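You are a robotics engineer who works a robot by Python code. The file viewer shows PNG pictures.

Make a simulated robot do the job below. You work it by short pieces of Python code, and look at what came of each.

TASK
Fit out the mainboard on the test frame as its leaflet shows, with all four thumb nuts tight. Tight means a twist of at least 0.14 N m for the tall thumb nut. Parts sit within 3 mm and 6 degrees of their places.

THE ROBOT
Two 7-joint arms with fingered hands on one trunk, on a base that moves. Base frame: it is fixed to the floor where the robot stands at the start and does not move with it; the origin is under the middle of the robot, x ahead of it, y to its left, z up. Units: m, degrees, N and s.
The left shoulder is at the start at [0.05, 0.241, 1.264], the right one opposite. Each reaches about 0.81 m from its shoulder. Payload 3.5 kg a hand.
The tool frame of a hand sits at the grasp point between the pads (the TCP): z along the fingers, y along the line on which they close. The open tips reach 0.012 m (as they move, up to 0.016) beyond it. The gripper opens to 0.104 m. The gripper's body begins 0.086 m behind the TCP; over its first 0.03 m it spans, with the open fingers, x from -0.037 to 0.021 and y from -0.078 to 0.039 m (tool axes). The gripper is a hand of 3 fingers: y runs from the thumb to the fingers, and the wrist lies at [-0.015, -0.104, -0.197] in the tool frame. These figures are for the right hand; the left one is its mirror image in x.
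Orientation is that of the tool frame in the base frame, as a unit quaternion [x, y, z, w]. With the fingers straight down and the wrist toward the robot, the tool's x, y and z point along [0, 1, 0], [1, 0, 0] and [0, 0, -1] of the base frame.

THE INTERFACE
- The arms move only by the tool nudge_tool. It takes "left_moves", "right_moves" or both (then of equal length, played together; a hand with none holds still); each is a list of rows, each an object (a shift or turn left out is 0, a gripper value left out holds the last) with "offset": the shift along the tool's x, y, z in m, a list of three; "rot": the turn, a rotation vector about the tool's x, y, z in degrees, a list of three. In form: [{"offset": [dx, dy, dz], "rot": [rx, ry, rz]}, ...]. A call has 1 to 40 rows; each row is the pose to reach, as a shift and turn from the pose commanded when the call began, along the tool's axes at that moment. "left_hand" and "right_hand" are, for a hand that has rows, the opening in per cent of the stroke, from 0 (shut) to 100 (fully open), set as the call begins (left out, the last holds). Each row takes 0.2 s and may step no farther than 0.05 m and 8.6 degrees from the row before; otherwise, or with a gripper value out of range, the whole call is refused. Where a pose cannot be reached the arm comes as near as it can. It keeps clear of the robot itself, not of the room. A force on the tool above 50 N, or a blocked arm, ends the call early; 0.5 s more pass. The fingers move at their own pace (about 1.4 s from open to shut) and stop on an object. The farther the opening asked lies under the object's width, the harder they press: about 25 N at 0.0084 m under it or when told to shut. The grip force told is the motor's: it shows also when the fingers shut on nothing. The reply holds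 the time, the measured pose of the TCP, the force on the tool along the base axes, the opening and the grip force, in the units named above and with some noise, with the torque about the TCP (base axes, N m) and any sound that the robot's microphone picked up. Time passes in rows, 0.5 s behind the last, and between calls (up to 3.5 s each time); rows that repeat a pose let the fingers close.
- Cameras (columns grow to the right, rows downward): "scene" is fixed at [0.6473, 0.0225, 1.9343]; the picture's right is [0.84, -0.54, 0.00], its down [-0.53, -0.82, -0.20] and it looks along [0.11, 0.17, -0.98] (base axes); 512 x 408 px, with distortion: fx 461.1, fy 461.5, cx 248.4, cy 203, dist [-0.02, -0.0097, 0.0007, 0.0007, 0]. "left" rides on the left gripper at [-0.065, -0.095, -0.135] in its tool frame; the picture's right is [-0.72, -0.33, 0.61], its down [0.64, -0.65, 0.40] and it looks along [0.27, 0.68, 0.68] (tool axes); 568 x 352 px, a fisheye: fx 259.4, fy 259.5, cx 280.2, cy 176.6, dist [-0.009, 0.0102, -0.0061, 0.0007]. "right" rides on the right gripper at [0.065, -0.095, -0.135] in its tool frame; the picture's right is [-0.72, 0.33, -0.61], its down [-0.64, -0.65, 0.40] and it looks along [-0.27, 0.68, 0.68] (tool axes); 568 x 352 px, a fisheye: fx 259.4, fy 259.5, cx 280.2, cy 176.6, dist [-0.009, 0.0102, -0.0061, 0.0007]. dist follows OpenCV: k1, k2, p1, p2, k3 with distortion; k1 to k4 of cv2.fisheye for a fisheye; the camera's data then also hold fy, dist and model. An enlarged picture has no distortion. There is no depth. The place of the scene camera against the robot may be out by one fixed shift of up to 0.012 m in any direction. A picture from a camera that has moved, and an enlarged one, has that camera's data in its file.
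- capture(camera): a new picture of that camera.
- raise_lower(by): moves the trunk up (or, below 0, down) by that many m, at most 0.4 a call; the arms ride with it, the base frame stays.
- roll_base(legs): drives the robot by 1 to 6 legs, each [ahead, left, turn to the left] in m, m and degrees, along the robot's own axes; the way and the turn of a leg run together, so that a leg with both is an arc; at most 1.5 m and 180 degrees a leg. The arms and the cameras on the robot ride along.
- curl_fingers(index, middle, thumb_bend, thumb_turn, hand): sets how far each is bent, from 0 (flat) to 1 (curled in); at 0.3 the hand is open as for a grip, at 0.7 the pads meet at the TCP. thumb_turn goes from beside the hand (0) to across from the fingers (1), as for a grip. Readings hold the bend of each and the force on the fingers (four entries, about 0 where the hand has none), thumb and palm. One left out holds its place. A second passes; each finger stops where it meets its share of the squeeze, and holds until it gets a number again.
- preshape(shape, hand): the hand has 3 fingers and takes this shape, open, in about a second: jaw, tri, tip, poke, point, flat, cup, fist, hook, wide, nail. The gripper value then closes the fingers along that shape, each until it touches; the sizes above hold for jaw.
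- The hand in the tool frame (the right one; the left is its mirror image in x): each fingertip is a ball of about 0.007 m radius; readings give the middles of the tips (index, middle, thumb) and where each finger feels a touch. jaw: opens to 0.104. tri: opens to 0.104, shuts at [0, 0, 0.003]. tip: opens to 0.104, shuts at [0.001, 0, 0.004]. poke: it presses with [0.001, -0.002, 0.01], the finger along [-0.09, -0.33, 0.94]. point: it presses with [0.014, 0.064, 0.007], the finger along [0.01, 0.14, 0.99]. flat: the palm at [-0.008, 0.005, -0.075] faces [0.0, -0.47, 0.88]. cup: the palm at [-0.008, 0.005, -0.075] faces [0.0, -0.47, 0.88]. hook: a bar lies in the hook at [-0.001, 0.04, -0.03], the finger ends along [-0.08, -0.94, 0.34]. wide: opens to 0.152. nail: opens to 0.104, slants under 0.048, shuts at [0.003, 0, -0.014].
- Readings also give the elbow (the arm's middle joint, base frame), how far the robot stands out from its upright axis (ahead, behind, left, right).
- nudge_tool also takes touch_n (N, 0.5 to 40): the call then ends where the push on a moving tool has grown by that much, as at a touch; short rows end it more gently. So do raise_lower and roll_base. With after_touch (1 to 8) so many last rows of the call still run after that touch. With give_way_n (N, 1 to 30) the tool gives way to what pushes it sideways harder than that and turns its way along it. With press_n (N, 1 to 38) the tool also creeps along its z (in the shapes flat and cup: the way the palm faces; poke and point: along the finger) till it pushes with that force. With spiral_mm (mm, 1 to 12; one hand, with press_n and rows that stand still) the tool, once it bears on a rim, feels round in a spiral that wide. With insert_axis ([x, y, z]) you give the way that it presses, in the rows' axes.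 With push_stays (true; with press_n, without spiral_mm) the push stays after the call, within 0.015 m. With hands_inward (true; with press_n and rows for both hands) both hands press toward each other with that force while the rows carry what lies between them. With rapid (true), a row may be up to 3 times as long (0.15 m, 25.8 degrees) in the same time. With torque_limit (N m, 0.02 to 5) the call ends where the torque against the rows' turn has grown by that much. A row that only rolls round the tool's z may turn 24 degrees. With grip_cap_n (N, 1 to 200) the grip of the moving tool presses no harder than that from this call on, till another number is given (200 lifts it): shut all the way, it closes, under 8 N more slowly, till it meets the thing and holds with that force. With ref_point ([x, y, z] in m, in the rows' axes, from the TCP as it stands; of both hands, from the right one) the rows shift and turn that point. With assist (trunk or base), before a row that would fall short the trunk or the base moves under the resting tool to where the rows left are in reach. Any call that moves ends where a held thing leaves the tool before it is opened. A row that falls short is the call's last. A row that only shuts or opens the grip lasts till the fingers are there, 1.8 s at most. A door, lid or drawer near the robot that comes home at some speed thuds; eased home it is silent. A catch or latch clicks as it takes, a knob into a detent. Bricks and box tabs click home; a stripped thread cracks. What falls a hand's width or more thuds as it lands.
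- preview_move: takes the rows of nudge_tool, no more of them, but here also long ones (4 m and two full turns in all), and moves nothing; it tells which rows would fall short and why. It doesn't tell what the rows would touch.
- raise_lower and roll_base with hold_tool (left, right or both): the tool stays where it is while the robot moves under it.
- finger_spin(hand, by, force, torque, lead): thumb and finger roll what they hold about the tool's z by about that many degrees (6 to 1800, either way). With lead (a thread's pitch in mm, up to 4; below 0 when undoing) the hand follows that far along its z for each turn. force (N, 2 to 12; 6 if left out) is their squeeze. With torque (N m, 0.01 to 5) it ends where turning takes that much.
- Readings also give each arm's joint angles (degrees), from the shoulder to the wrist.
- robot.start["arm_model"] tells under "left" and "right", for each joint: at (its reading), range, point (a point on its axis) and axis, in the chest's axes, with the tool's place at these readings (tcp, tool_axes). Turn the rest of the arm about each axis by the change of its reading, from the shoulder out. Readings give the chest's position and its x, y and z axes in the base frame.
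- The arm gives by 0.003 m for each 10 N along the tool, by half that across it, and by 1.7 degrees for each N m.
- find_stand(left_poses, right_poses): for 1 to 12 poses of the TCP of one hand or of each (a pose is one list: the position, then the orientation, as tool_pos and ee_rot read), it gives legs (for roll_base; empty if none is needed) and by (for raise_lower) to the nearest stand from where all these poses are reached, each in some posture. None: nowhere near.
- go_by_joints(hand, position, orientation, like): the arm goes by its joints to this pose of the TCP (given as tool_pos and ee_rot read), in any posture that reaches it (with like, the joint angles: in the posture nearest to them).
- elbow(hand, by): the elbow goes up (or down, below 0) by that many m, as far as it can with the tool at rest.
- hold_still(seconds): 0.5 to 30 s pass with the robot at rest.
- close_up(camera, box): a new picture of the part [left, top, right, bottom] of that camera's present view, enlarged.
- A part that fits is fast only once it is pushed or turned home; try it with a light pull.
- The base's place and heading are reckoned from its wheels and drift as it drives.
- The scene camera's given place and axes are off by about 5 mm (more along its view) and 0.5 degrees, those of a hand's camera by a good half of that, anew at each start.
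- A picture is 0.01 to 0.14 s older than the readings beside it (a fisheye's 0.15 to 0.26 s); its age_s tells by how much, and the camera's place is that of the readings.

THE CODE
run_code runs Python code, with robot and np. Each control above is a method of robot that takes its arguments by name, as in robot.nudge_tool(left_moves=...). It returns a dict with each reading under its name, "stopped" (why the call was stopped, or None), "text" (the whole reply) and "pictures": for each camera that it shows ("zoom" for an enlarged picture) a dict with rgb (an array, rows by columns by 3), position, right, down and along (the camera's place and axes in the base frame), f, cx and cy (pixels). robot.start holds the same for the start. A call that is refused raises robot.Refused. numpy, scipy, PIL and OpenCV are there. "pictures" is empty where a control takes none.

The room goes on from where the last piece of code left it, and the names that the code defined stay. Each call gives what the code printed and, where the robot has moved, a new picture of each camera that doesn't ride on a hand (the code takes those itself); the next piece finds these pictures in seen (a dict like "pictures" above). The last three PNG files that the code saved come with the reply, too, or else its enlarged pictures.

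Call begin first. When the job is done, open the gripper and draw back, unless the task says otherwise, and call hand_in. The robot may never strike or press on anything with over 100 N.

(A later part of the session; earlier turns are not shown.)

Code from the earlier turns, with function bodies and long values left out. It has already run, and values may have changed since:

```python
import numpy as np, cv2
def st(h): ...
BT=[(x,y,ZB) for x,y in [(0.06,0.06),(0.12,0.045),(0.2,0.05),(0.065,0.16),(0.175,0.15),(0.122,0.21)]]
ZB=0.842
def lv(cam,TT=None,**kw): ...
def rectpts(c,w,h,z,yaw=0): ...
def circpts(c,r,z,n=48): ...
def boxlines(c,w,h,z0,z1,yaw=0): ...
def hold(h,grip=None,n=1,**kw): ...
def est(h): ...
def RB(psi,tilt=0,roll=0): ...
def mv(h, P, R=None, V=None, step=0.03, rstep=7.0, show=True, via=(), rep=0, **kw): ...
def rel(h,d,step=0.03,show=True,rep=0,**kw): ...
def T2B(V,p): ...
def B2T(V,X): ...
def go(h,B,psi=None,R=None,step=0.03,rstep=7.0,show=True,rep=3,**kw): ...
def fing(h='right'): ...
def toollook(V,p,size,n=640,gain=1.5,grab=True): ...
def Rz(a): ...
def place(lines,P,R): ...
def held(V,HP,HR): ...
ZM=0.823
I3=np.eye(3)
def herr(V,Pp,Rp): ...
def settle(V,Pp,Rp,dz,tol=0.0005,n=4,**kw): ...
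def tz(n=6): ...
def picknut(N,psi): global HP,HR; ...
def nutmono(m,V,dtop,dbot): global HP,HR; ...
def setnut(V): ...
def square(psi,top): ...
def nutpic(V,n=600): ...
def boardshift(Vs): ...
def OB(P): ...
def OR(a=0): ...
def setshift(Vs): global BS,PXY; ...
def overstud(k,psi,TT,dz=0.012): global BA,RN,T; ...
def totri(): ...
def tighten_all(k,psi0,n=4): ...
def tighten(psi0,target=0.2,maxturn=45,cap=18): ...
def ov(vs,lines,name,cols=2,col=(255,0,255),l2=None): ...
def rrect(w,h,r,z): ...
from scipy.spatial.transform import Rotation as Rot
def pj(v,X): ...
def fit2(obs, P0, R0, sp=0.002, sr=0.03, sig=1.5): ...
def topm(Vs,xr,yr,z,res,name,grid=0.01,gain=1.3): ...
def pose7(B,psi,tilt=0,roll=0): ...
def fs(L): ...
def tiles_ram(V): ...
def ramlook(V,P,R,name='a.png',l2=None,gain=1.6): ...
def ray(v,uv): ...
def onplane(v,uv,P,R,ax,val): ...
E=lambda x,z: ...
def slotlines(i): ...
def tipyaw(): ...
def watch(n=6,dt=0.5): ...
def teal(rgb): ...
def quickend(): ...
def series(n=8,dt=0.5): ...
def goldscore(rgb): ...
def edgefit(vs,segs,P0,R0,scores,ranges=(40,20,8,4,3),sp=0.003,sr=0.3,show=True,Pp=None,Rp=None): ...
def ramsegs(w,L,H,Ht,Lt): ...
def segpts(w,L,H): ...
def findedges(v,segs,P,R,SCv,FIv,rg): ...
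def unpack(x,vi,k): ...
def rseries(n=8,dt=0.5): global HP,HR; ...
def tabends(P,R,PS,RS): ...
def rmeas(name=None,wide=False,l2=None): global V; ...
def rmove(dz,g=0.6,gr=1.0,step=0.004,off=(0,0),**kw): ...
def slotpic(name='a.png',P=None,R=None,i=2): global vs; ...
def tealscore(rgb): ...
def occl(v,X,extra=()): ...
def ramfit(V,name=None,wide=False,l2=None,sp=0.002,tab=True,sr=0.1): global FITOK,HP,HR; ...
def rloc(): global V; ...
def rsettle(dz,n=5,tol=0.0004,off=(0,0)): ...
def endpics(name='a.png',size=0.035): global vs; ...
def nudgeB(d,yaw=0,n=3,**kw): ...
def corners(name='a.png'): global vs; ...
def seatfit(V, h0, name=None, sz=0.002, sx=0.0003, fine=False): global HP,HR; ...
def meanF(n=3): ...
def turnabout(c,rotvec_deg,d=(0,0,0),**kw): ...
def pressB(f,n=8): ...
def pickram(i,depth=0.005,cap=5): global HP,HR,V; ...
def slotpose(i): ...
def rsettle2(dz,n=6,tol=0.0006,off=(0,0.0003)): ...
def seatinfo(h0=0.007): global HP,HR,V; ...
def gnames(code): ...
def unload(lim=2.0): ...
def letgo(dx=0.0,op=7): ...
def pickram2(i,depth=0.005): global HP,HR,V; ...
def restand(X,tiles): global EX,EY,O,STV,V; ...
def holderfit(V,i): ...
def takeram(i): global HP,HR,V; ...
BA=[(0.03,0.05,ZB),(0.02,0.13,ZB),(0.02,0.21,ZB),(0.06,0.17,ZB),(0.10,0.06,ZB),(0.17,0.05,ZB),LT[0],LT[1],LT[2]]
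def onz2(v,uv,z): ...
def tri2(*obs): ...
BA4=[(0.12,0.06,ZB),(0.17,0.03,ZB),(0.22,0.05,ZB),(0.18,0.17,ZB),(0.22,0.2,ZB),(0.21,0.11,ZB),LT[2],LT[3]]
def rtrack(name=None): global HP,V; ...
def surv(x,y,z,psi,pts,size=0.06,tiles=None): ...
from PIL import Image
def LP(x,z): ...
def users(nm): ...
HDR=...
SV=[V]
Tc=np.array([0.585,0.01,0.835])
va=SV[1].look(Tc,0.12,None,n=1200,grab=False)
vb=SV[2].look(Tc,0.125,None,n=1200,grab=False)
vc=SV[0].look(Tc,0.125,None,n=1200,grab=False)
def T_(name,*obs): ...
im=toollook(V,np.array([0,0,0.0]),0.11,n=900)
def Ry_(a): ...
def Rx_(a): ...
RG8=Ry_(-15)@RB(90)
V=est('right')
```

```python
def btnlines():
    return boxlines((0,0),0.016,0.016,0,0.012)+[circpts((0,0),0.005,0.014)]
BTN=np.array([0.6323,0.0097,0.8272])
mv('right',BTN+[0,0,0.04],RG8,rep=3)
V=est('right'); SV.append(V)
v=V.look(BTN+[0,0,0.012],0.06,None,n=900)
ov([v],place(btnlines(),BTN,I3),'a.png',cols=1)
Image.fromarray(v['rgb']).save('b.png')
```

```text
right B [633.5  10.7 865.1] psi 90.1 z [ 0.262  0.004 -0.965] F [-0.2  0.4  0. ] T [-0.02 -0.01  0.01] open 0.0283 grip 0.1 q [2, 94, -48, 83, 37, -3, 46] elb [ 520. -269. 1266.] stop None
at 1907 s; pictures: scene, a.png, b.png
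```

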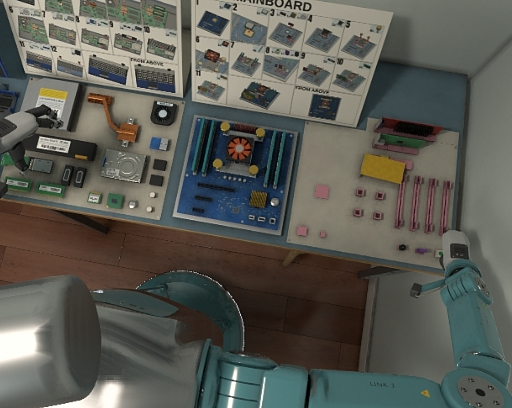

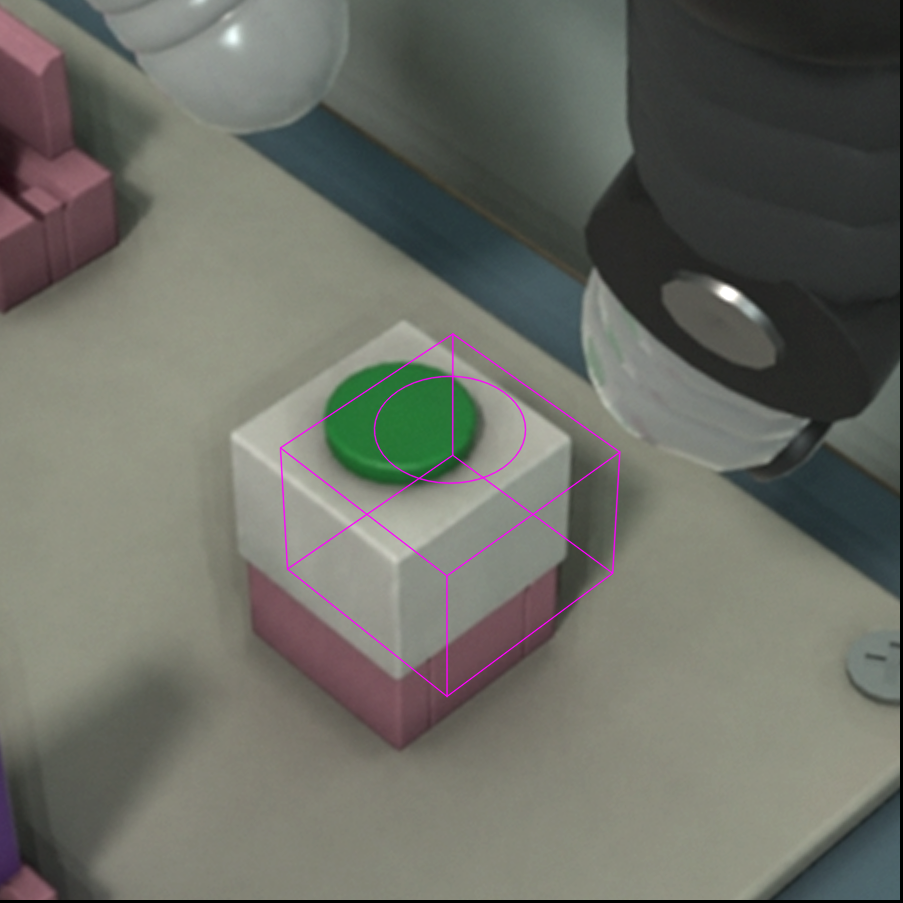

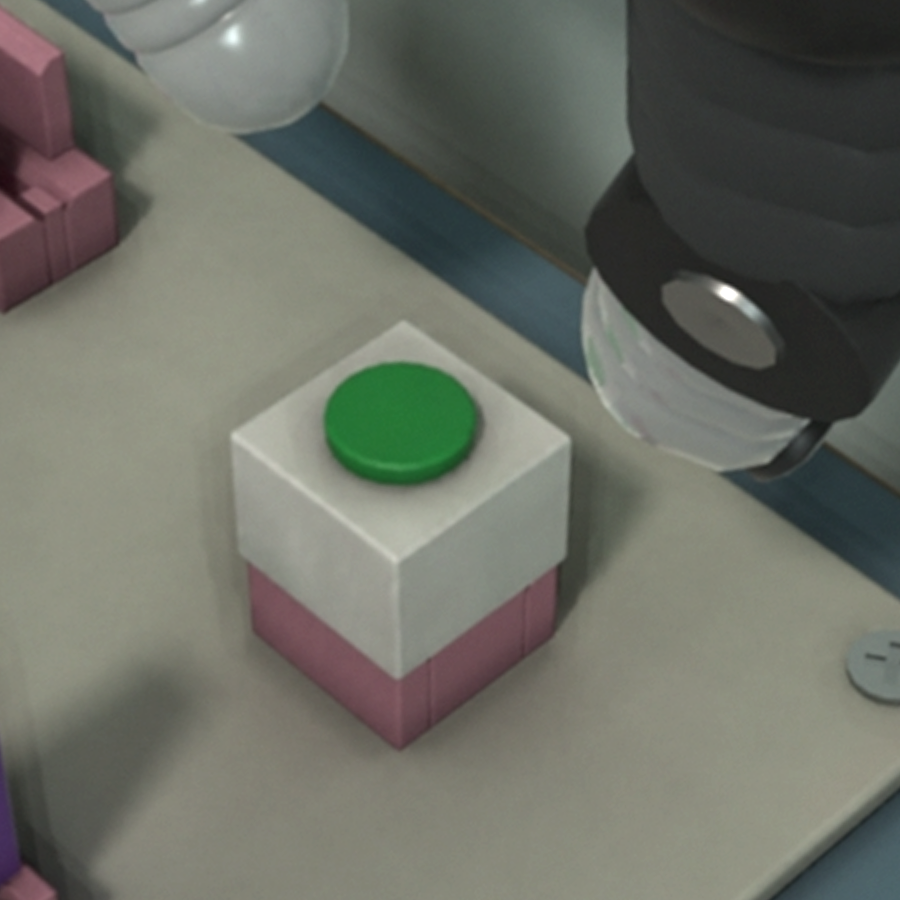

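```python
vd=v
T_('btn top BL',(va,(703,272)),(vb,(963,516)),(vd,(232,436)))
T_('btn top FL',(va,(839,322)),(vb,(959,665)),(vc,(634,288)),(vd,(398,560)))
T_('btn top BR',(va,(766,172)),(vb,(1097,510)),(vd,(404,320)))
T_('btn top FR',(va,(900,220)),(vb,(1091,657)),(vc,(616,186)),(vd,(571,437)))
T_('btn hold FL',(va,(824,431)),(vb,(886,628)),(vc,(627,403)),(vd,(401,749)))
T_('btn top FL c,d',(vc,(634,288)),(vd,(398,560)))
T_('btn top FL b,d',(vb,(959,665)),(vd,(398,560)))
T_('btn top FL a,d',(va,(839,322)),(vd,(398,560)))
for nm,vv,uv in [('a',va,(824,431)),('b',vb,(886,628)),('c',vc,(627,403)),('d',vd,(401,749))]:
    print(nm,np.round(onz2(vv,uv,ZM)*1000,2))
cb=lambda sx,sy,z:np.array([sx*0.008,sy*0.008,z])
obs=[(vd,(232,436),cb(-1,1,0.012)),(vd,(398,560),cb(-1,-1,0.012)),(vd,(404,320),cb(1,1,0.012)),(vd,(571,437),cb(1,-1,0.012)),(vd,(239,554),cb(-1,1,0)),(vd,(398,680),cb(-1,-1,0)),(vd,(567,556),cb(1,-1,0))]
print(fit2(obs,BTN,I3,sp=0.01,sr=0.03))
```

```text
btn top BL [621.94  17.81 842.34] [array([-11.6,  -1.3]), array([-6.6,  5.2]), array([18. , -5.3])]
btn top FL [621.75   1.92 842.59] [array([-10.1,   1.6]), array([-7.3,  5.1]), array([-3.3, -4.8]), array([16.6, -1.9])]
btn top BR [637.62  17.91 842.44] [array([-12.4,  -2. ]), array([-6.6,  5.3]), array([18.1, -4.1])]
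btn top FR [637.37   1.91 842.58] [array([-11.1,   1.4]), array([-7.6,  5.4]), array([-3.5, -5.1]), array([17.1, -1.2])]
btn hold FL [622.25   2.48 822.72] [array([-11. ,   1.9]), array([-6. ,  5.2]), array([-3.1, -5. ]), array([15.9, -0.8])]
btn top FL c,d [620.18   1.8  843.61] [array([-0.2, -0.6]), array([-0.4,  1.1])]
btn top FL b,d [621.71   2.61 842.68] [array([-7.1, -1.1]), array([ 8.6, -8.3])]
btn top FL a,d [618.49  -0.26 847.1 ] [array([-0.3,  3.5]), array([ 1.9, -5.4])]
a [622.83   1.44 823.  ]
b [622.86   3.1  823.  ]
c [621.24   2.26 823.  ]
d [621.28   3.01 823.  ]
res [-0.2 -2.  -0.4  0.9  0.2 -0.8 -0.6 -0.7  1.6  0.7  1.5  0.9 -2.   1. ] 
 dP(model) mm [-1.6   3.04  0.35] +- [0.33 0.36 0.5 ] dR [ 0.33 -0.16  0.56] +- [0.35 0.34 0.27]
(array([0.6307, 0.0127, 0.8276]), array([[ 0.9999, -0.0098, -0.0028],
       [ 0.0098,  0.9999, -0.0058],
       [ 0.0029,  0.0058,  1.    ]]))
at 1907 s; pictures: none, as the robot has not moved
```

```python
tp=np.array([onz2(vd,uv,0.8428) for uv in [(232,436),(398,560),(404,320),(571,437)]]); print(np.round(tp*1000,2), np.round(tp.mean(0)*1000,2))
BTN=tp.mean(0)-[0,0,0.012]
ball=np.array([0.0006,-0.0005,0.0035])
Pg=BTN+[0,0,0.0065]-RG8@ball
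print(np.round(Pg*1000,1))
mv('right',Pg+[0,0,0.017],RG8,rep=3)
mv('right',Pg,RG8,step=0.004,rep=3,touch_n=2.0)
V=est('right'); fing()
v=V.look(BTN+[0,0,0.006],0.06,None,n=900)
tips=[circpts(T2B(V,np.array(p_))[:2],0.007,T2B(V,np.array(p_))[2]) for p_ in [(0,0.02,0.0035),(0,-0.02,0.0035)]]
ov([v],place(btnlines(),BTN,I3),'a.png',cols=1,l2=tips)
```

```text
[[620.48  17.89 842.8 ]
 [620.76   2.39 842.8 ]
 [636.19  18.18 842.8 ]
 [636.33   2.46 842.8 ]] [628.44  10.23 842.8 ]
[628.1  10.7 840.8]
right B [628.1  11.4 857.5] psi 90.1 z [ 0.26   0.003 -0.966] F [-0.5  0.6 -0.2] T [0.   0.01 0.  ] open 0.0283 grip 0.1 q [4, 92, -50, 82, 35, -4, 48] elb [ 520. -266. 1260.] stop None
right B [628.2  11.1 841.2] psi 90.2 z [ 0.255  0.001 -0.967] F [-0.  -0.4 -0.2] T [ 0.    0.   -0.01] open 0.0283 grip 0.1 q [6, 89, -52, 80, 36, -3, 45] elb [ 519. -266. 1244.] stop None
tip open 0.0283 grip 0.1 ff [0.0, 0.1, 0.0, 0.0, 0.0, 0.1] tips [[0.0, 20.0, 4.6], [-9.3, -3.8, -46.8], [-0.3, -20.6, 2.8]] touch None
at 1910 s; pictures: scene, a.png
```

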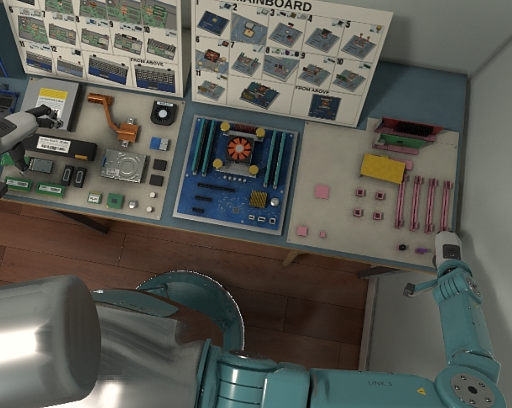

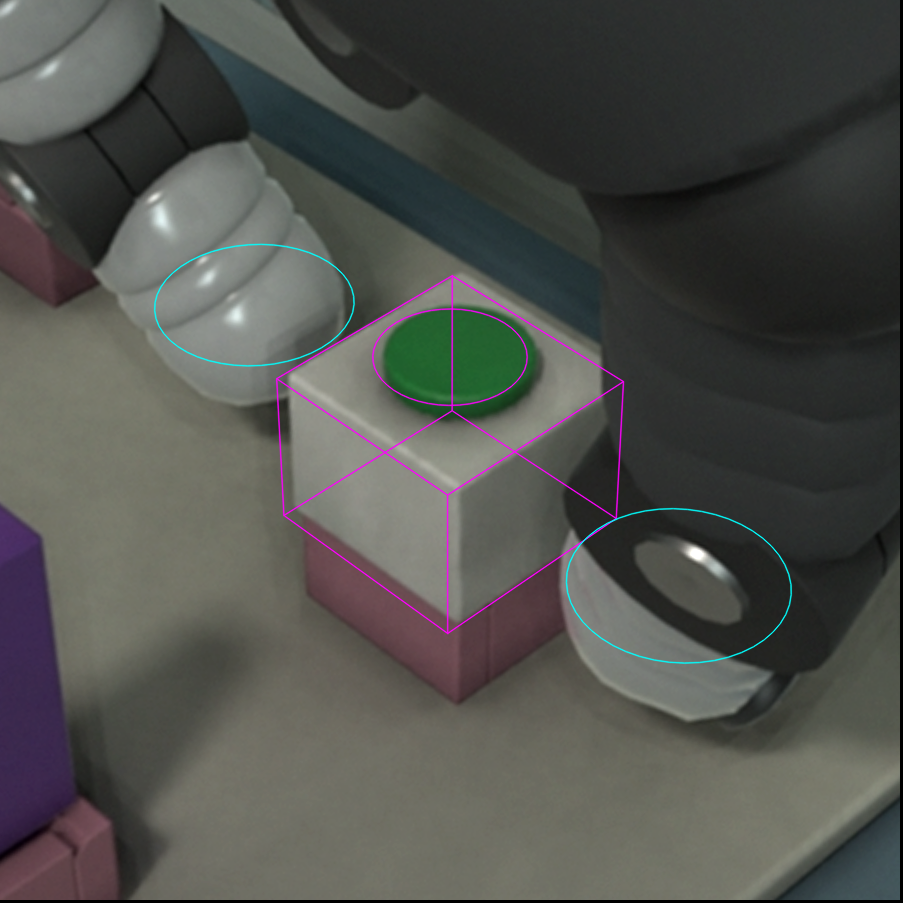

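```python
nudgeB([0.0006,-0.0003,0])
hold('right',0,8,grip_cap_n=6); fing(); st('right')
V=est('right'); v1=V.look(BTN+[0,0,0.006],0.05,None,n=700)
rel('right',(0,0,0.03),step=0.004,rep=2); fing()
V=est('right'); v2=V.look(BTN+[0,0,0.033],0.05,None,n=700)
Image.fromarray(np.hstack([v1['rgb'],v2['rgb']])).save('a.png')
```

```text
tip open 0.013 grip 6.4 ff [5.2, 0.0, 0.1, 0.0, 5.1, 0.0] tips [[1.4, 12.1, 4.2], [-8.1, -2.5, -59.6], [-0.6, -15.8, 3.0]] touch [[0.0005, 0.0073, 0.0045], None, [0.0001, -0.0088, 0.0035]]
right B [627.7  11.  840. ] psi 90.1 z [ 0.255  0.001 -0.967] F [-0.6 -0.2 -0.7] T [-0.01  0.02  0.02] open 0.013 grip 6.4 q [7, 89, -52, 80, 38, -3, 43] elb [ 520. -267. 1242.] stop None
right B [629.4  11.1 871.7] psi 90.3 z [ 0.253  0.001 -0.967] F [ 1.2  0.5 -0.2] T [ 0.01 -0.    0.01] open 0.013 grip 5.7 q [5, 95, -51, 84, 44, -3, 40] elb [ 521. -270. 1274.] stop None
tip open 0.013 grip 5.7 ff [5.1, 0.0, 0.1, 0.0, 5.1, 0.1] tips [[1.4, 12.1, 4.2], [-8.1, -2.5, -59.6], [-0.6, -15.8, 3.0]] touch [[0.0007, 0.0074, 0.0035], None, [-0.0002, -0.0093, 0.003]]
at 1916 s; pictures: scene, a.png
```

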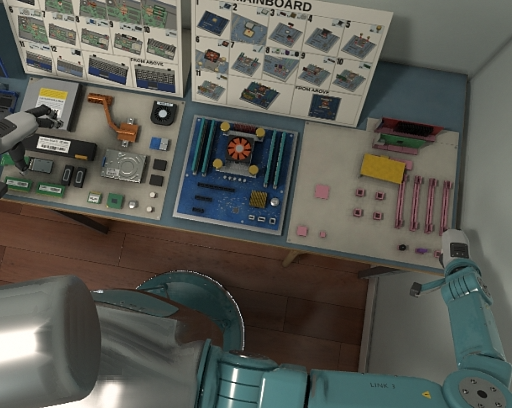

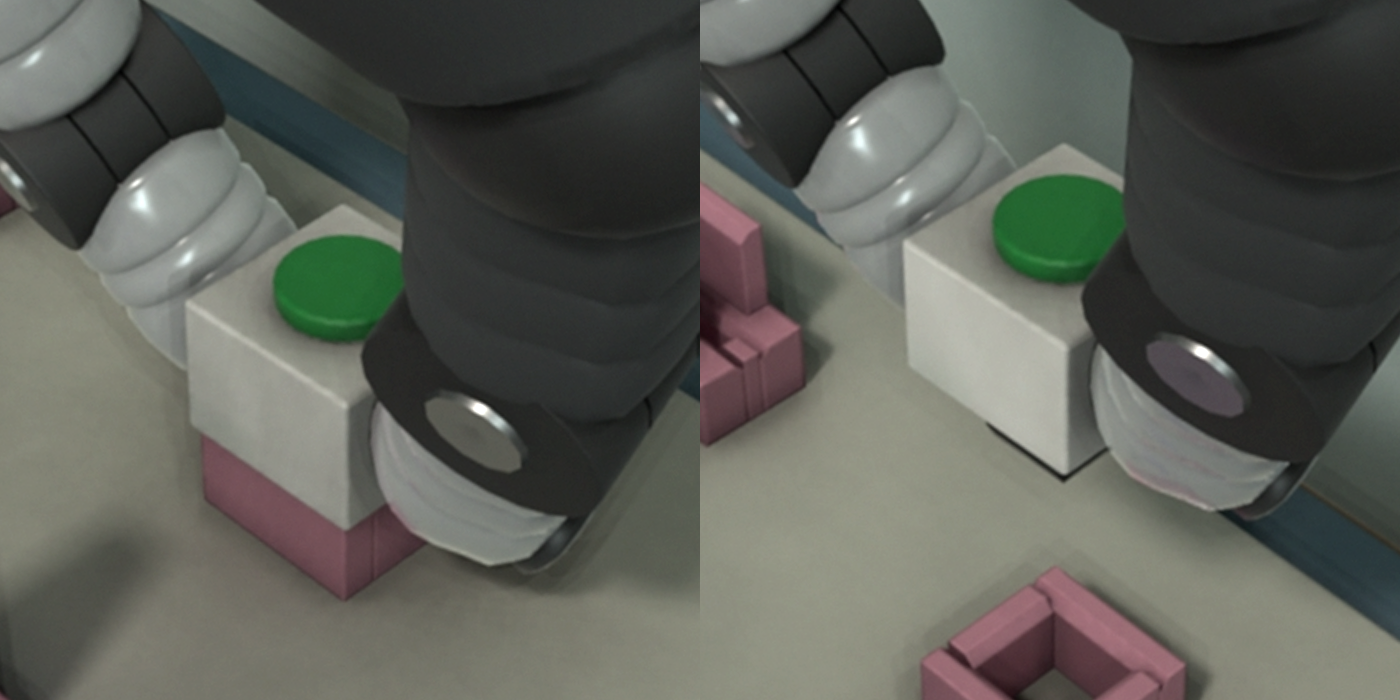

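```python
rel('right',(-0.02,0,0.045),step=0.015)
def prevR(way):
    V_=est('right'); rows=[]
    for P_,R_ in way:
        d_=V_.Rt.T@(np.array(P_)-V_.P); rv=np.degrees(Rot.from_matrix(V_.Rt.T@R_).as_rotvec())
        rows.append({'offset':[float(x_) for x_ in d_],'rot':[float(x_) for x_ in rv]})
    r_=robot.preview_move(right_moves=rows); return r_['text']
print(prevR([((0.4,0.018,0.92),RG8),((0.228,0.018,0.92),RG8),((0.228,0.018,0.86),RG8),((0.178,0.018,0.86),RG8)]))
```

```text
right B [608.2  10.2 915.9] psi 90.2 z [ 0.254 -0.001 -0.967] F [-0.1  0.1  0.1] T [ 0.01 -0.02 -0.01] open 0.013 grip 6.0 q [16, 102, -59, 95, 40, -7, 47] elb [ 517. -280. 1309.] stop None
every row is in reach
right fingertips at the last pose, as now bent (base frame): [[0.759, 0.192, 0.855], [0.744, 0.187, 0.919], [0.741, 0.172, 0.857]]
at 1917 s; pictures: scene
```

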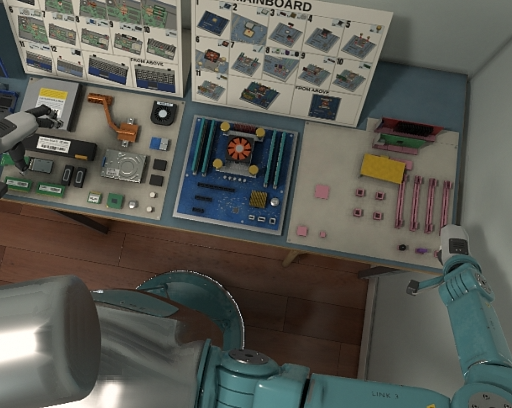

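```python
mv('right',np.array([0.4,0.018,0.92]),RG8,step=0.025)
mv('right',np.array([0.228,0.018,0.915]),RG8,step=0.025,rep=1)
mv('right',np.array([0.228,0.018,0.89]),RG8,step=0.01,rep=3)
V=lv('right',BT); fing()
print(len(BT),len(BA4),len(BA))
v=V.look(T2B(V,np.array([0,0,0.006])),0.04,'a.png',n=1000)
V.look(np.array([0.228,0.018,0.865]),0.09,'b.png',n=900)
```

```text
right B [399.1  19.4 921.3] psi 89.6 z [ 0.257 -0.001 -0.966] F [0.4 0.1 0.6] T [ 0.03 -0.03  0.  ] open 0.013 grip 5.7 q [34, 91, -67, 131, 18, -54, 68] elb [ 519. -268. 1256.] stop None
right B [228.8  17.6 914.7] psi 90.1 z [ 0.261  0.001 -0.965] F [-0.2 -0.3  0.4] T [ 0.01 -0.04  0.  ] open 0.0127 grip 6.3 q [38, 57, -69, 139, 10, -95, 68] elb [ 457. -177. 1115.] stop None
right B [227.7  16.8 887.2] psi 90.1 z [ 0.259  0.001 -0.966] F [-0.1  0.6 -0.4] T [-0.02  0.02  0.01] open 0.0125 grip 5.6 q [35, 56, -70, 135, 6, -91, 69] elb [ 455. -185. 1109.] stop None
loc right [208, 26] rms 0.45 sd [0.1  0.05 0.07] tcp [228.77  17.6  887.01] vs read [ 0.5  1.  -0.7] rot [ 0.05  0.06 -0.05]
tip open 0.0125 grip 5.6 ff [5.5, 0.0, 0.1, 0.0, 5.4, 0.1] tips [[1.4, 12.1, 4.2], [-8.1, -2.5, -59.6], [1.1, -13.9, 2.4]] touch [[0.0014, 0.0072, 0.0038], None, [0.0017, -0.0093, 0.0024]]
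6 8 9
at 1923 s; pictures: scene, a.png, b.png
```

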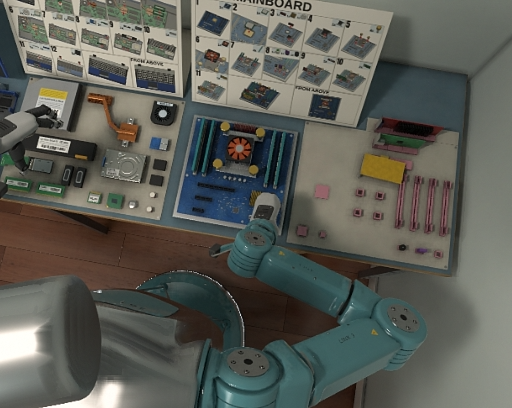

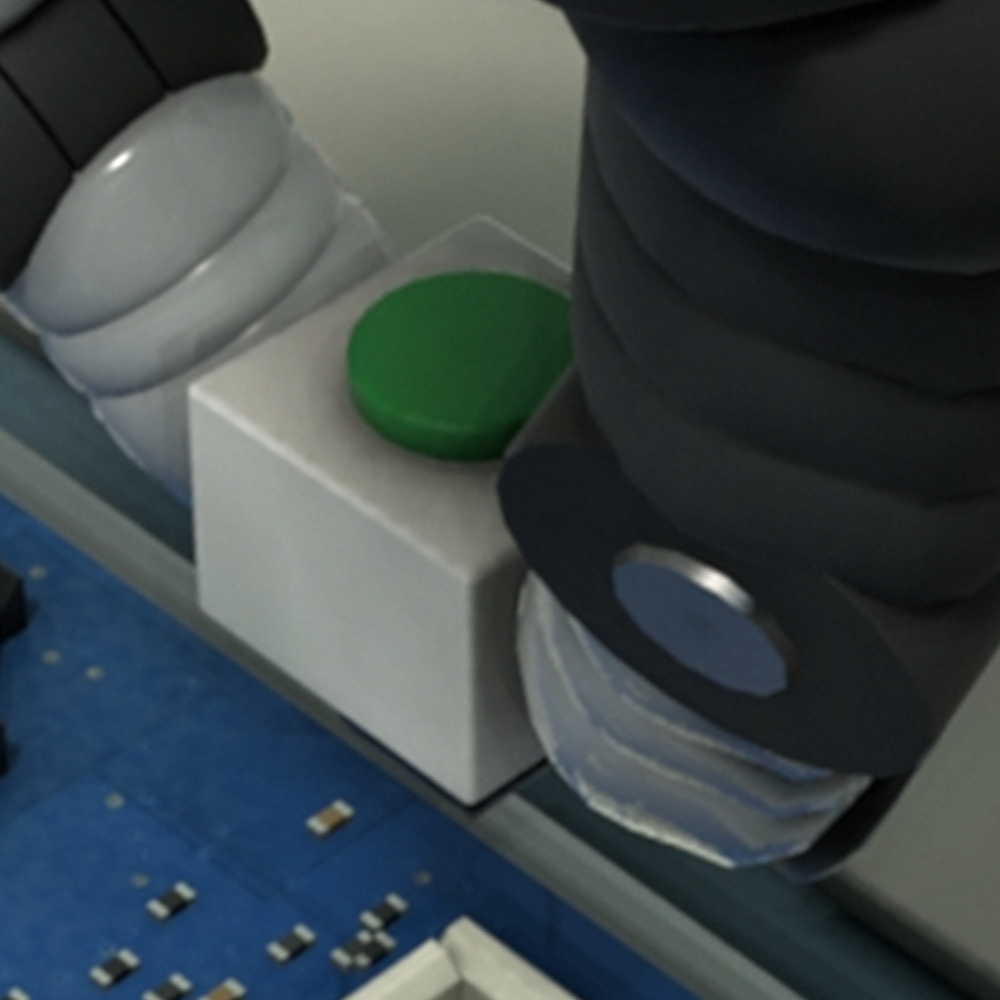

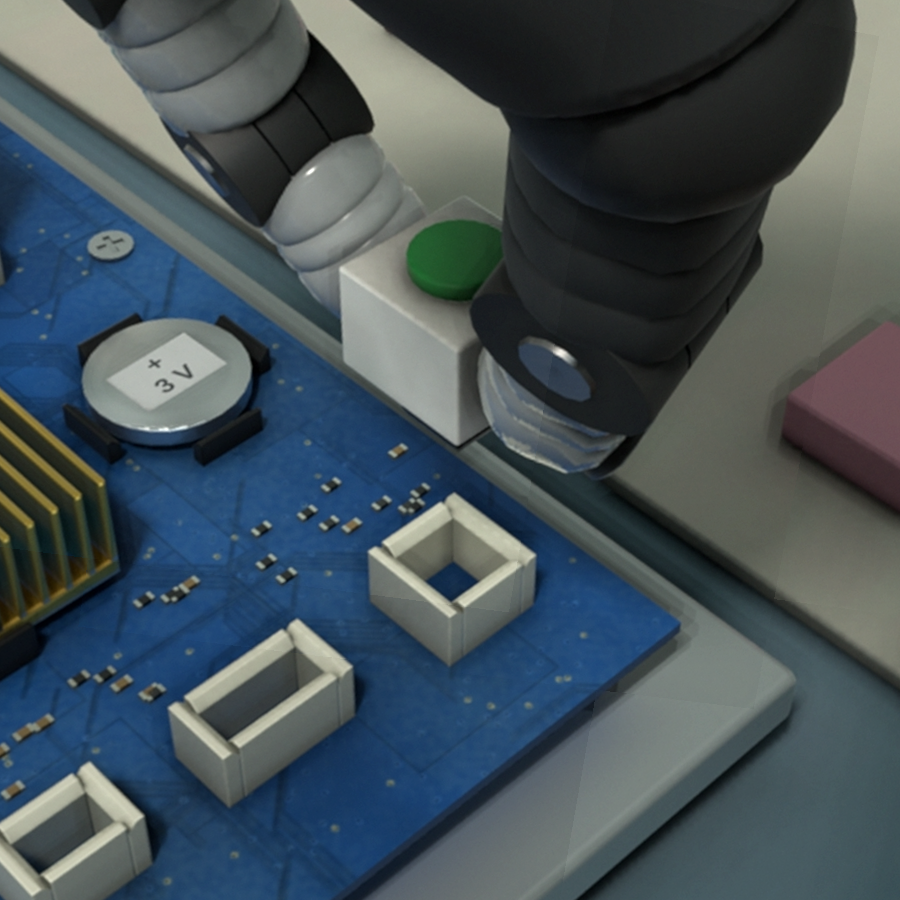

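```python
def cubefit(V,v,uvs,a=0.016,hh=0.012,P0=None):
    cb=lambda sx,sy,z:np.array([sx*a/2,sy*a/2,z])
    mdl={'tBL':cb(-1,1,hh),'tFL':cb(-1,-1,hh),'tBR':cb(1,1,hh),'tFR':cb(1,-1,hh),'bBL':cb(-1,1,0),'bFL':cb(-1,-1,0),'bFR':cb(1,-1,0)}
    obs=[(v,uv,mdl[k]) for k,uv in uvs.items()]
    if P0 is None: P0=T2B(V,np.array([0,-0.001,0.0035]))-[0,0,0.0065]
    return fit2(obs,P0,I3,sp=0.01,sr=0.2)
uvs={'tBL':(191,384),'tFL':(470,584),'tBR':(484,212),'bBL':(200,608),'bFL':(472,808)}
for a_,h_ in [(0.016,0.012),(0.0157,0.0118)]:
    Pb,Rb=cubefit(V,v,uvs,a_,h_)
    print(a_,np.round(Pb*1000,2),np.round(np.degrees(Rot.from_matrix(Rb).as_rotvec()),2),'centre in tool',np.round(B2T(V,Pb+Rb@[0,0,0.006])*1000,2),'dz',np.round((Pb-V.P)*1000,2))
vh=V.look(HDR['btn'],0.05,None,n=900)
ov([vh],[rectpts(HDR['btn'][:2],0.0128,0.0128,HDR['btn'][2],-0.34),rectpts(HDR['btn'][:2],0.0128,0.0128,ZB,-0.34),rectpts(HDR['pur'][:2],0.0168,0.0088,HDR['btn'][2],-0.34)],'a.png',cols=1)
```

```text
res [-0.7  0.2  1.1 -0.5 -0.4 -0.2  1.5 -0.3 -1.5  0.8] 
 dP(model) mm [ 0.5   2.19 -2.62] +- [0.29 0.32 0.35] dR [ 1.03 -0.52 -0.82] +- [0.24 0.25 0.19]
0.016 [230.18  18.8  874.51] [ 1.03 -0.52 -0.82] centre in tool [0.38 1.07 6.64] dz [  1.42   1.2  -12.5 ]
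res [-0.6  0.2  1.1 -0.5 -0.6 -0.3  1.6 -0.2 -1.6  0.9] 
 dP(model) mm [-1.26  0.4  -0.38] +- [0.28 0.31 0.35] dR [ 1.08 -0.55 -0.81] +- [0.24 0.25 0.19]
0.0157 [228.42  17.01 876.75] [ 1.08 -0.55 -0.81] centre in tool [ 1.5  -0.72  4.01] dz [ -0.34  -0.59 -10.26]
at 1923 s; pictures: a.png
```

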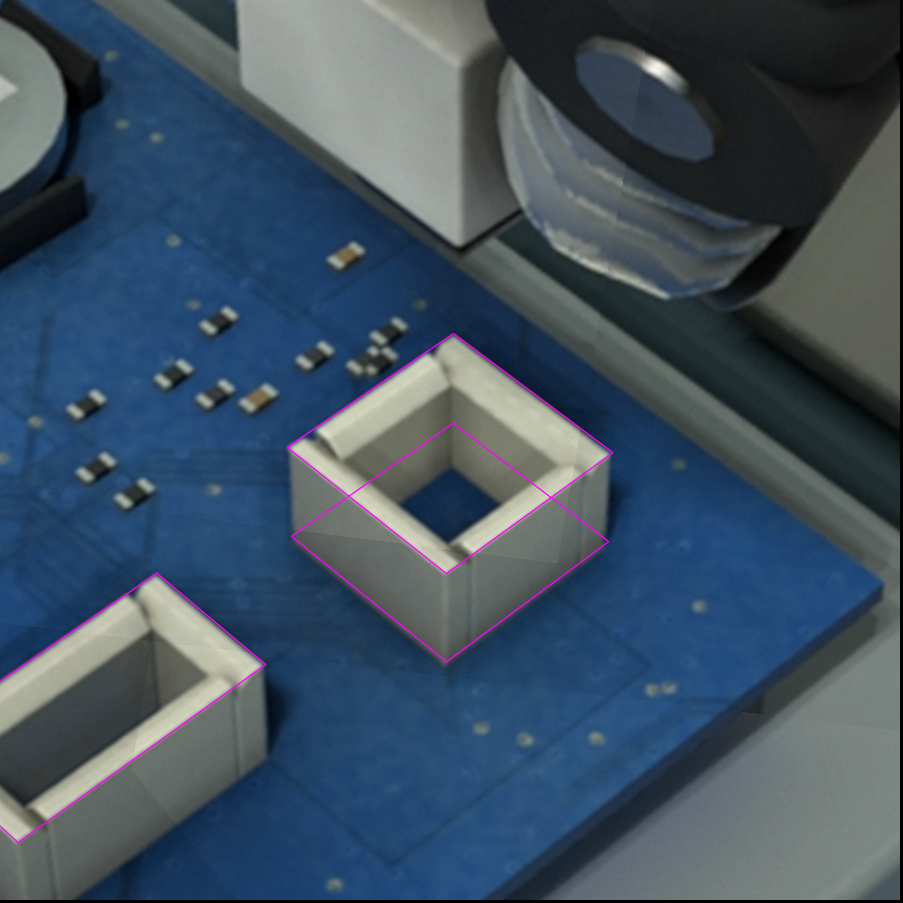

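```python
Pb,Rb=cubefit(V,v,uvs,0.01568,0.01178)
HP=B2T(V,Pb); HR=V.Rt.T@Rb
PS=HDR['btn'].copy(); RS=Rz(-0.34); BA=BT
V=settle(V,PS,RS,0.018,tol=0.001,n=2)
V=settle(V,PS,RS,0.0095,tol=0.0004,n=4)
fing()
def show8(V,lines,name='a.png',size=0.045):
    Pp,Rp=held(V,HP,HR)
    v=V.look(Pp,size,None,n=1000)
    ov([v],place(lines,Pp,Rp),name,cols=1,l2=place(lines[:1],PS,RS)); return v
BL8=[rectpts((0,0),0.0128,0.0128,0)]+boxlines((0,0),0.01568,0.01568,0,0.01178)
v=show8(V,BL8[1:])
```

```text
res [-0.6  0.2  1.1 -0.5 -0.5 -0.3  1.6 -0.2 -1.6  0.8] 
 dP(model) mm [-1.39  0.26 -0.2 ] +- [0.28 0.31 0.35] dR [ 1.07 -0.54 -0.81] +- [0.24 0.25 0.19]
held err [-0.32 -0.48 18.67] rot [-0.31  0.04 -0.12] F [-0.7  0.2 -0.9] None True
held err [-0.5  -0.83  8.05] rot [ 0.03  0.06 -0.13] F [ 0.7  1.2 -0.2] None True
held err [-0.46 -1.23  8.77] rot [ 0.14  0.16 -0.12] F [-0.2  0.4 -0.4] None True
held err [-0.62  0.29 10.58] rot [-0.35  0.08  0.19] F [-0.3  0.5 -0.8] None True
held err [0.61 1.09 9.67] rot [ 0.19 -0.43  0.17] F [ 0.7  0.1 -0.1] None True
tip open 0.0126 grip 5.8 ff [5.4, 0.0, 0.0, 0.1, 5.3, 0.0] tips [[1.4, 12.1, 4.2], [-8.1, -2.5, -59.6], [-0.5, -14.0, 2.0]] touch [[0.0017, 0.0072, 0.0034], None, [0.0006, -0.0068, 0.0022]]
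at 1928 s; pictures: scene, a.png
```

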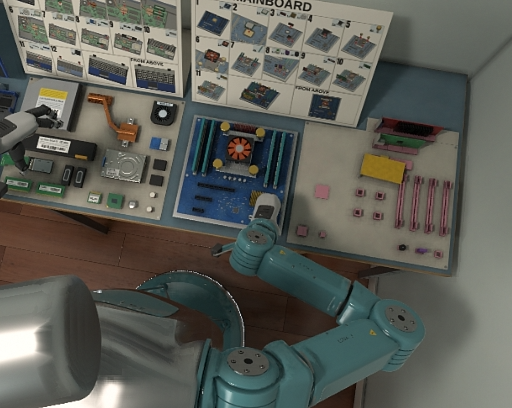

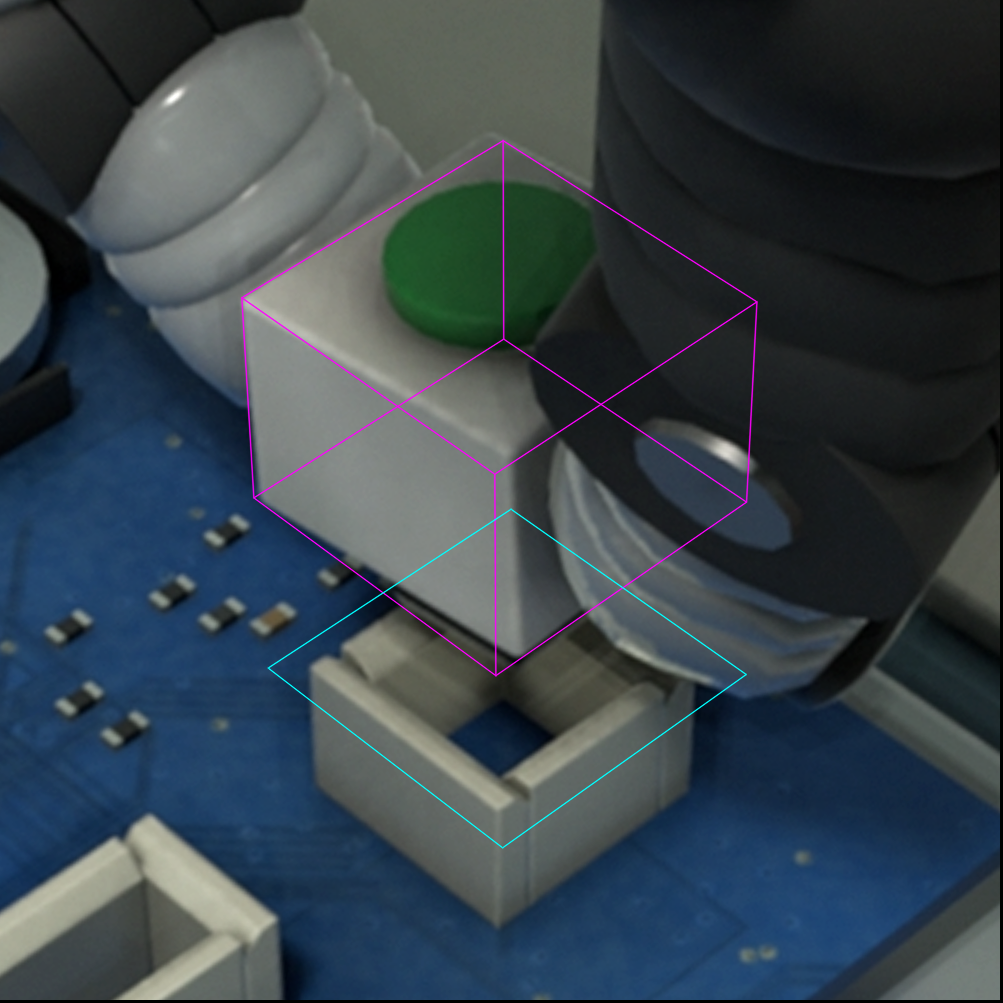

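```python
Pb0,Rb0=held(V,HP,HR)
Pb,Rb=cubefit(V,v,{'tBL':(243,298),'tFL':(511,456),'tBR':(492,132),'bBL':(256,497),'bFL':(516,658)},0.01568,0.01178,Pb0)
print(np.round((Pb-PS)*1000,2),np.round(np.degrees(Rot.from_matrix(Rb@RS.T).as_rotvec()),2),'centre in tool',np.round(B2T(V,Pb+Rb@[0,0,0.006])*1000,2))
v2=V.look(Pb0,0.045,'b.png',n=1000)
ov([v2],place(BL8[1:],Pb,Rb),'a.png',cols=1)
```

```text
res [ 1.  -2.   0.2  0.1 -2.3 -0.4  2.5  0.6 -1.4  1.7] 
 dP(model) mm [ 0.9   0.65 -0.31] +- [0.31 0.35 0.4 ] dR [-0.8  -0.34  3.14] +- [0.27 0.28 0.21]
[1.51 1.75 9.36] [-0.8  -0.33  3.48] centre in tool [ 0.78 -0.11  4.33]
at 1928 s; pictures: b.png, a.png
```

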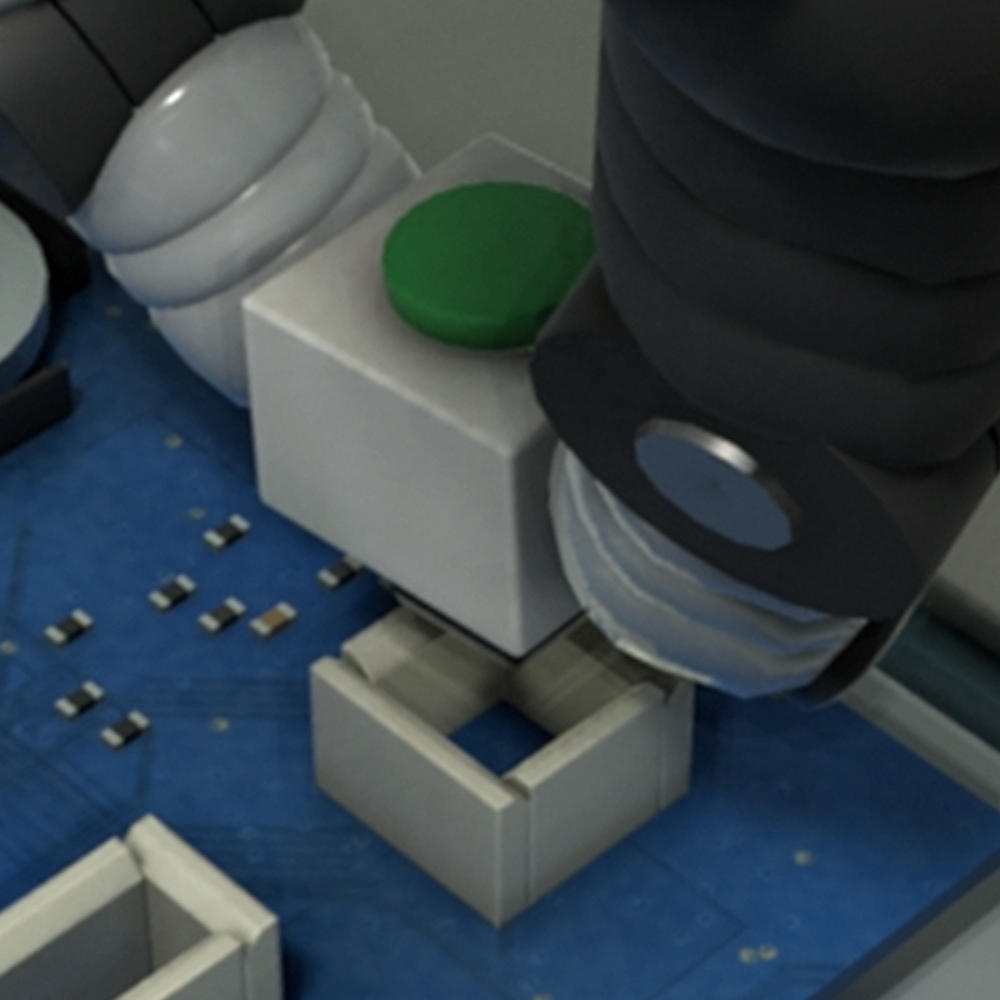

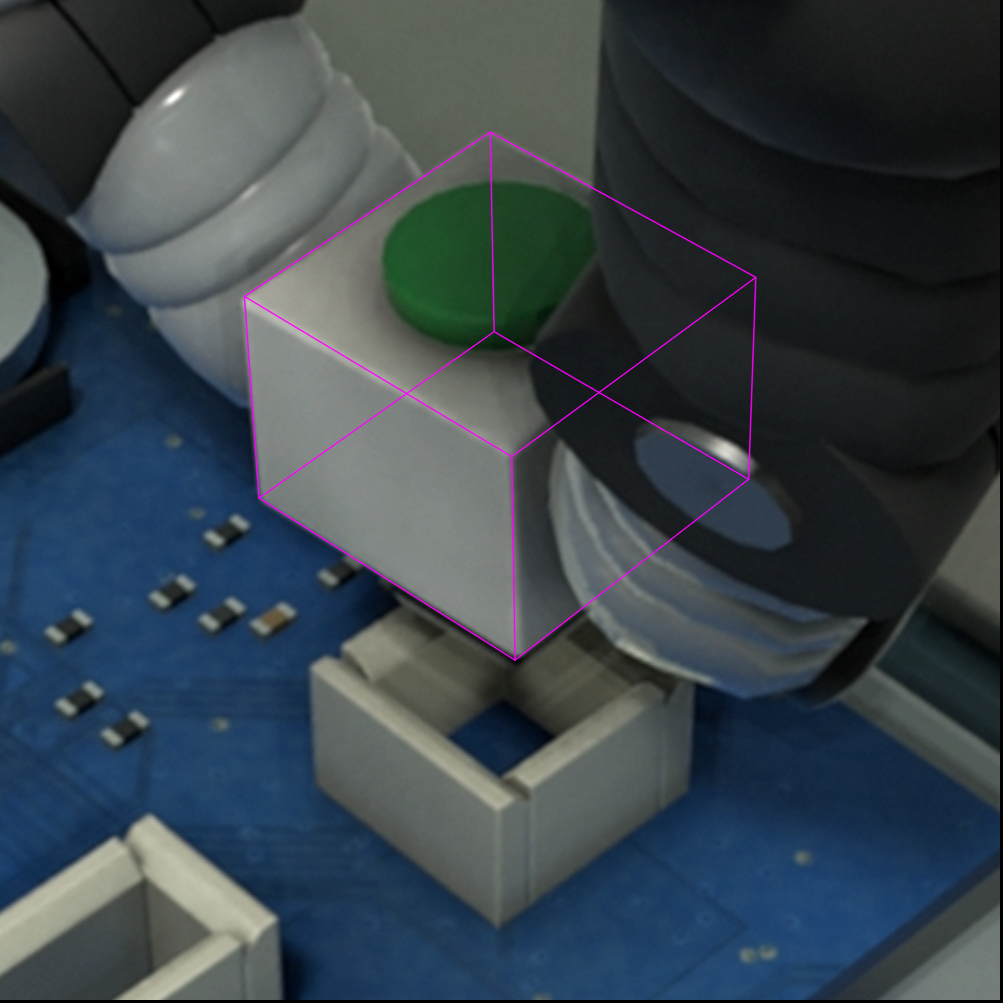

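```python
HP=B2T(V,Pb); HR=V.Rt.T@Rb
V=settle(V,PS,RS,0.0085,tol=0.0005,n=4)
fing()
v=show8(V,BL8[1:])
```

```text
held err [-0.38  0.42  9.36] rot [ 0.04  0.34 -0.1 ] F [ 0.5 -0.1  0.4] None True
tip open 0.0123 grip 6.3 ff [5.4, 0.0, 0.1, 0.0, 5.4, 0.0] tips [[1.4, 12.1, 4.2], [-8.1, -2.5, -59.6], [0.7, -13.8, 2.9]] touch [[0.0006, 0.0088, 0.0044], None, [0.0013, -0.0085, 0.0032]]
at 1929 s; pictures: scene, a.png
```

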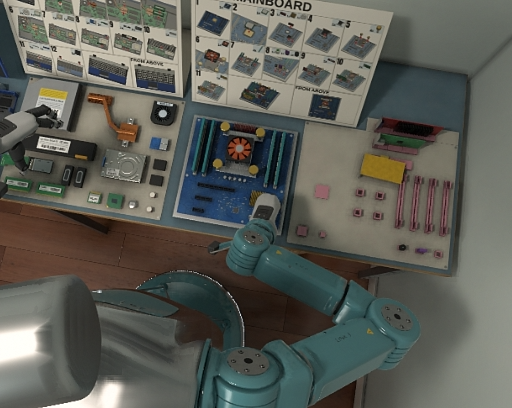

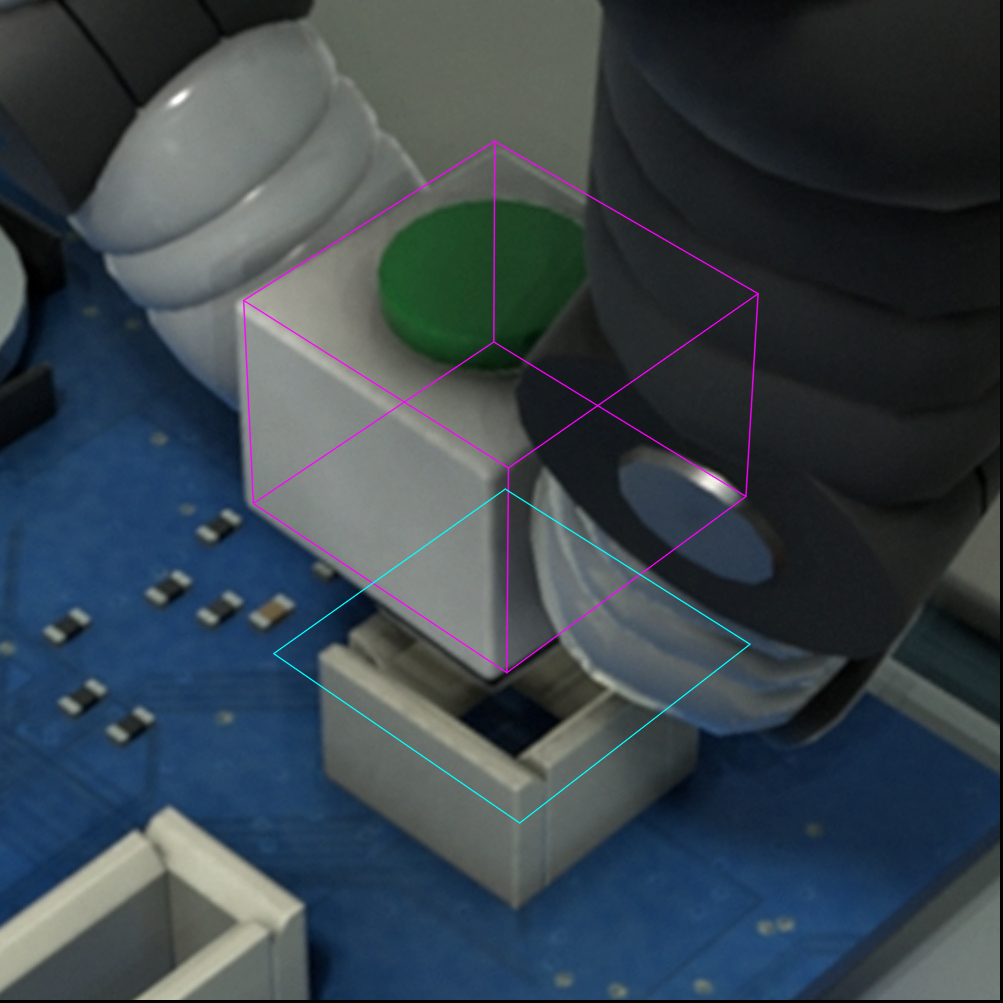

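```python
Pb0,Rb0=held(V,HP,HR)
Pb,Rb=cubefit(V,v,{'tBL':(238,302),'tFL':(492,478),'tBR':(499,147),'bBL':(247,503),'bFL':(494,680)},0.01568,0.01178,Pb0)
print(np.round((Pb-PS)*1000,2),np.round(np.degrees(Rot.from_matrix(Rb@RS.T).as_rotvec()),2),'centre in tool',np.round(B2T(V,Pb+Rb@[0,0,0.006])*1000,2))
# mean of the two states
HP=(HP*0.35+0.65*B2T(V,Pb)); HR=(Rot.from_matrix([HR,V.Rt.T@Rb]).mean([0.35,0.65])).as_matrix()
V=settle(V,PS,RS,0.008,tol=0.0005,n=3)
rel('right',(0,0,-0.009),step=0.001,touch_n=2.0)
V=lv('right',BA); herr(V,PS,RS); print(meanF()); fing()
v=show8(V,BL8[1:])
```

```text
res [ 0.1  0.   0.9 -0.3 -0.6 -0.7  1.4  0.5 -1.8  0.6] 
 dP(model) mm [-0.4  -0.1  -0.06] +- [0.33 0.33 0.39] dR [ 0.33 -0.06 -2.52] +- [0.27 0.28 0.21]
[-0.78  0.32  9.3 ] [ 0.33 -0.06 -2.18] centre in tool [ 1.21 -0.25  4.28]
held err [-0.94 -0.34  8.18] rot [ 0.18 -0.04 -0.32] F [ 0.6 -0.2 -0.5] None True
held err [ 1.01 -0.1   8.04] rot [-0.4  -0.04  0.21] F [-1.   0.7  0.3] None True
held err [0.03 0.42 8.66] rot [ 0.15 -0.16  0.16] F [-0.9  0.4 -0.4] None True
right B [229.3  18.6 865.9] psi 88.8 z [ 0.249 -0.004 -0.968] F [0.4 0.3 0.3] T [ 0.02  0.01 -0.02] open 0.0128 grip 5.5 q [32, 55, -71, 131, 3, -88, 70] elb [ 448. -189. 1101.] stop stopped in row 6 (right hand): the force on the tool changed by as much as was asked; the commanded pose now lies on the row's line, as far along as the tool got
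loc right [160, 10] rms 0.45 sd [0.09 0.05 0.07] tcp [228.78  18.26 865.04] vs read [-0.4  0.3 -0.8] rot [ 0.01  0.15 -0.04]
held err [0.4  0.   5.11] rot [ 0.17 -0.02  0.17] F [0.4 0.3 0.3] stopped in row 6 (right hand): the force on the tool changed by as much as was asked; the commanded pose now lies on the row's line, as far along as the tool got True
[-0.1908  0.462   0.27  ]
tip open 0.0127 grip 6.3 ff [5.8, 0.0, 0.1, 0.1, 5.5, 0.1] tips [[1.4, 12.1, 4.2], [-8.1, -2.5, -59.6], [0.7, -13.8, 2.9]] touch [[0.0009, 0.0072, 0.0039], None, [0.0013, -0.0083, 0.0029]]
at 1933 s; pictures: scene, a.png
```

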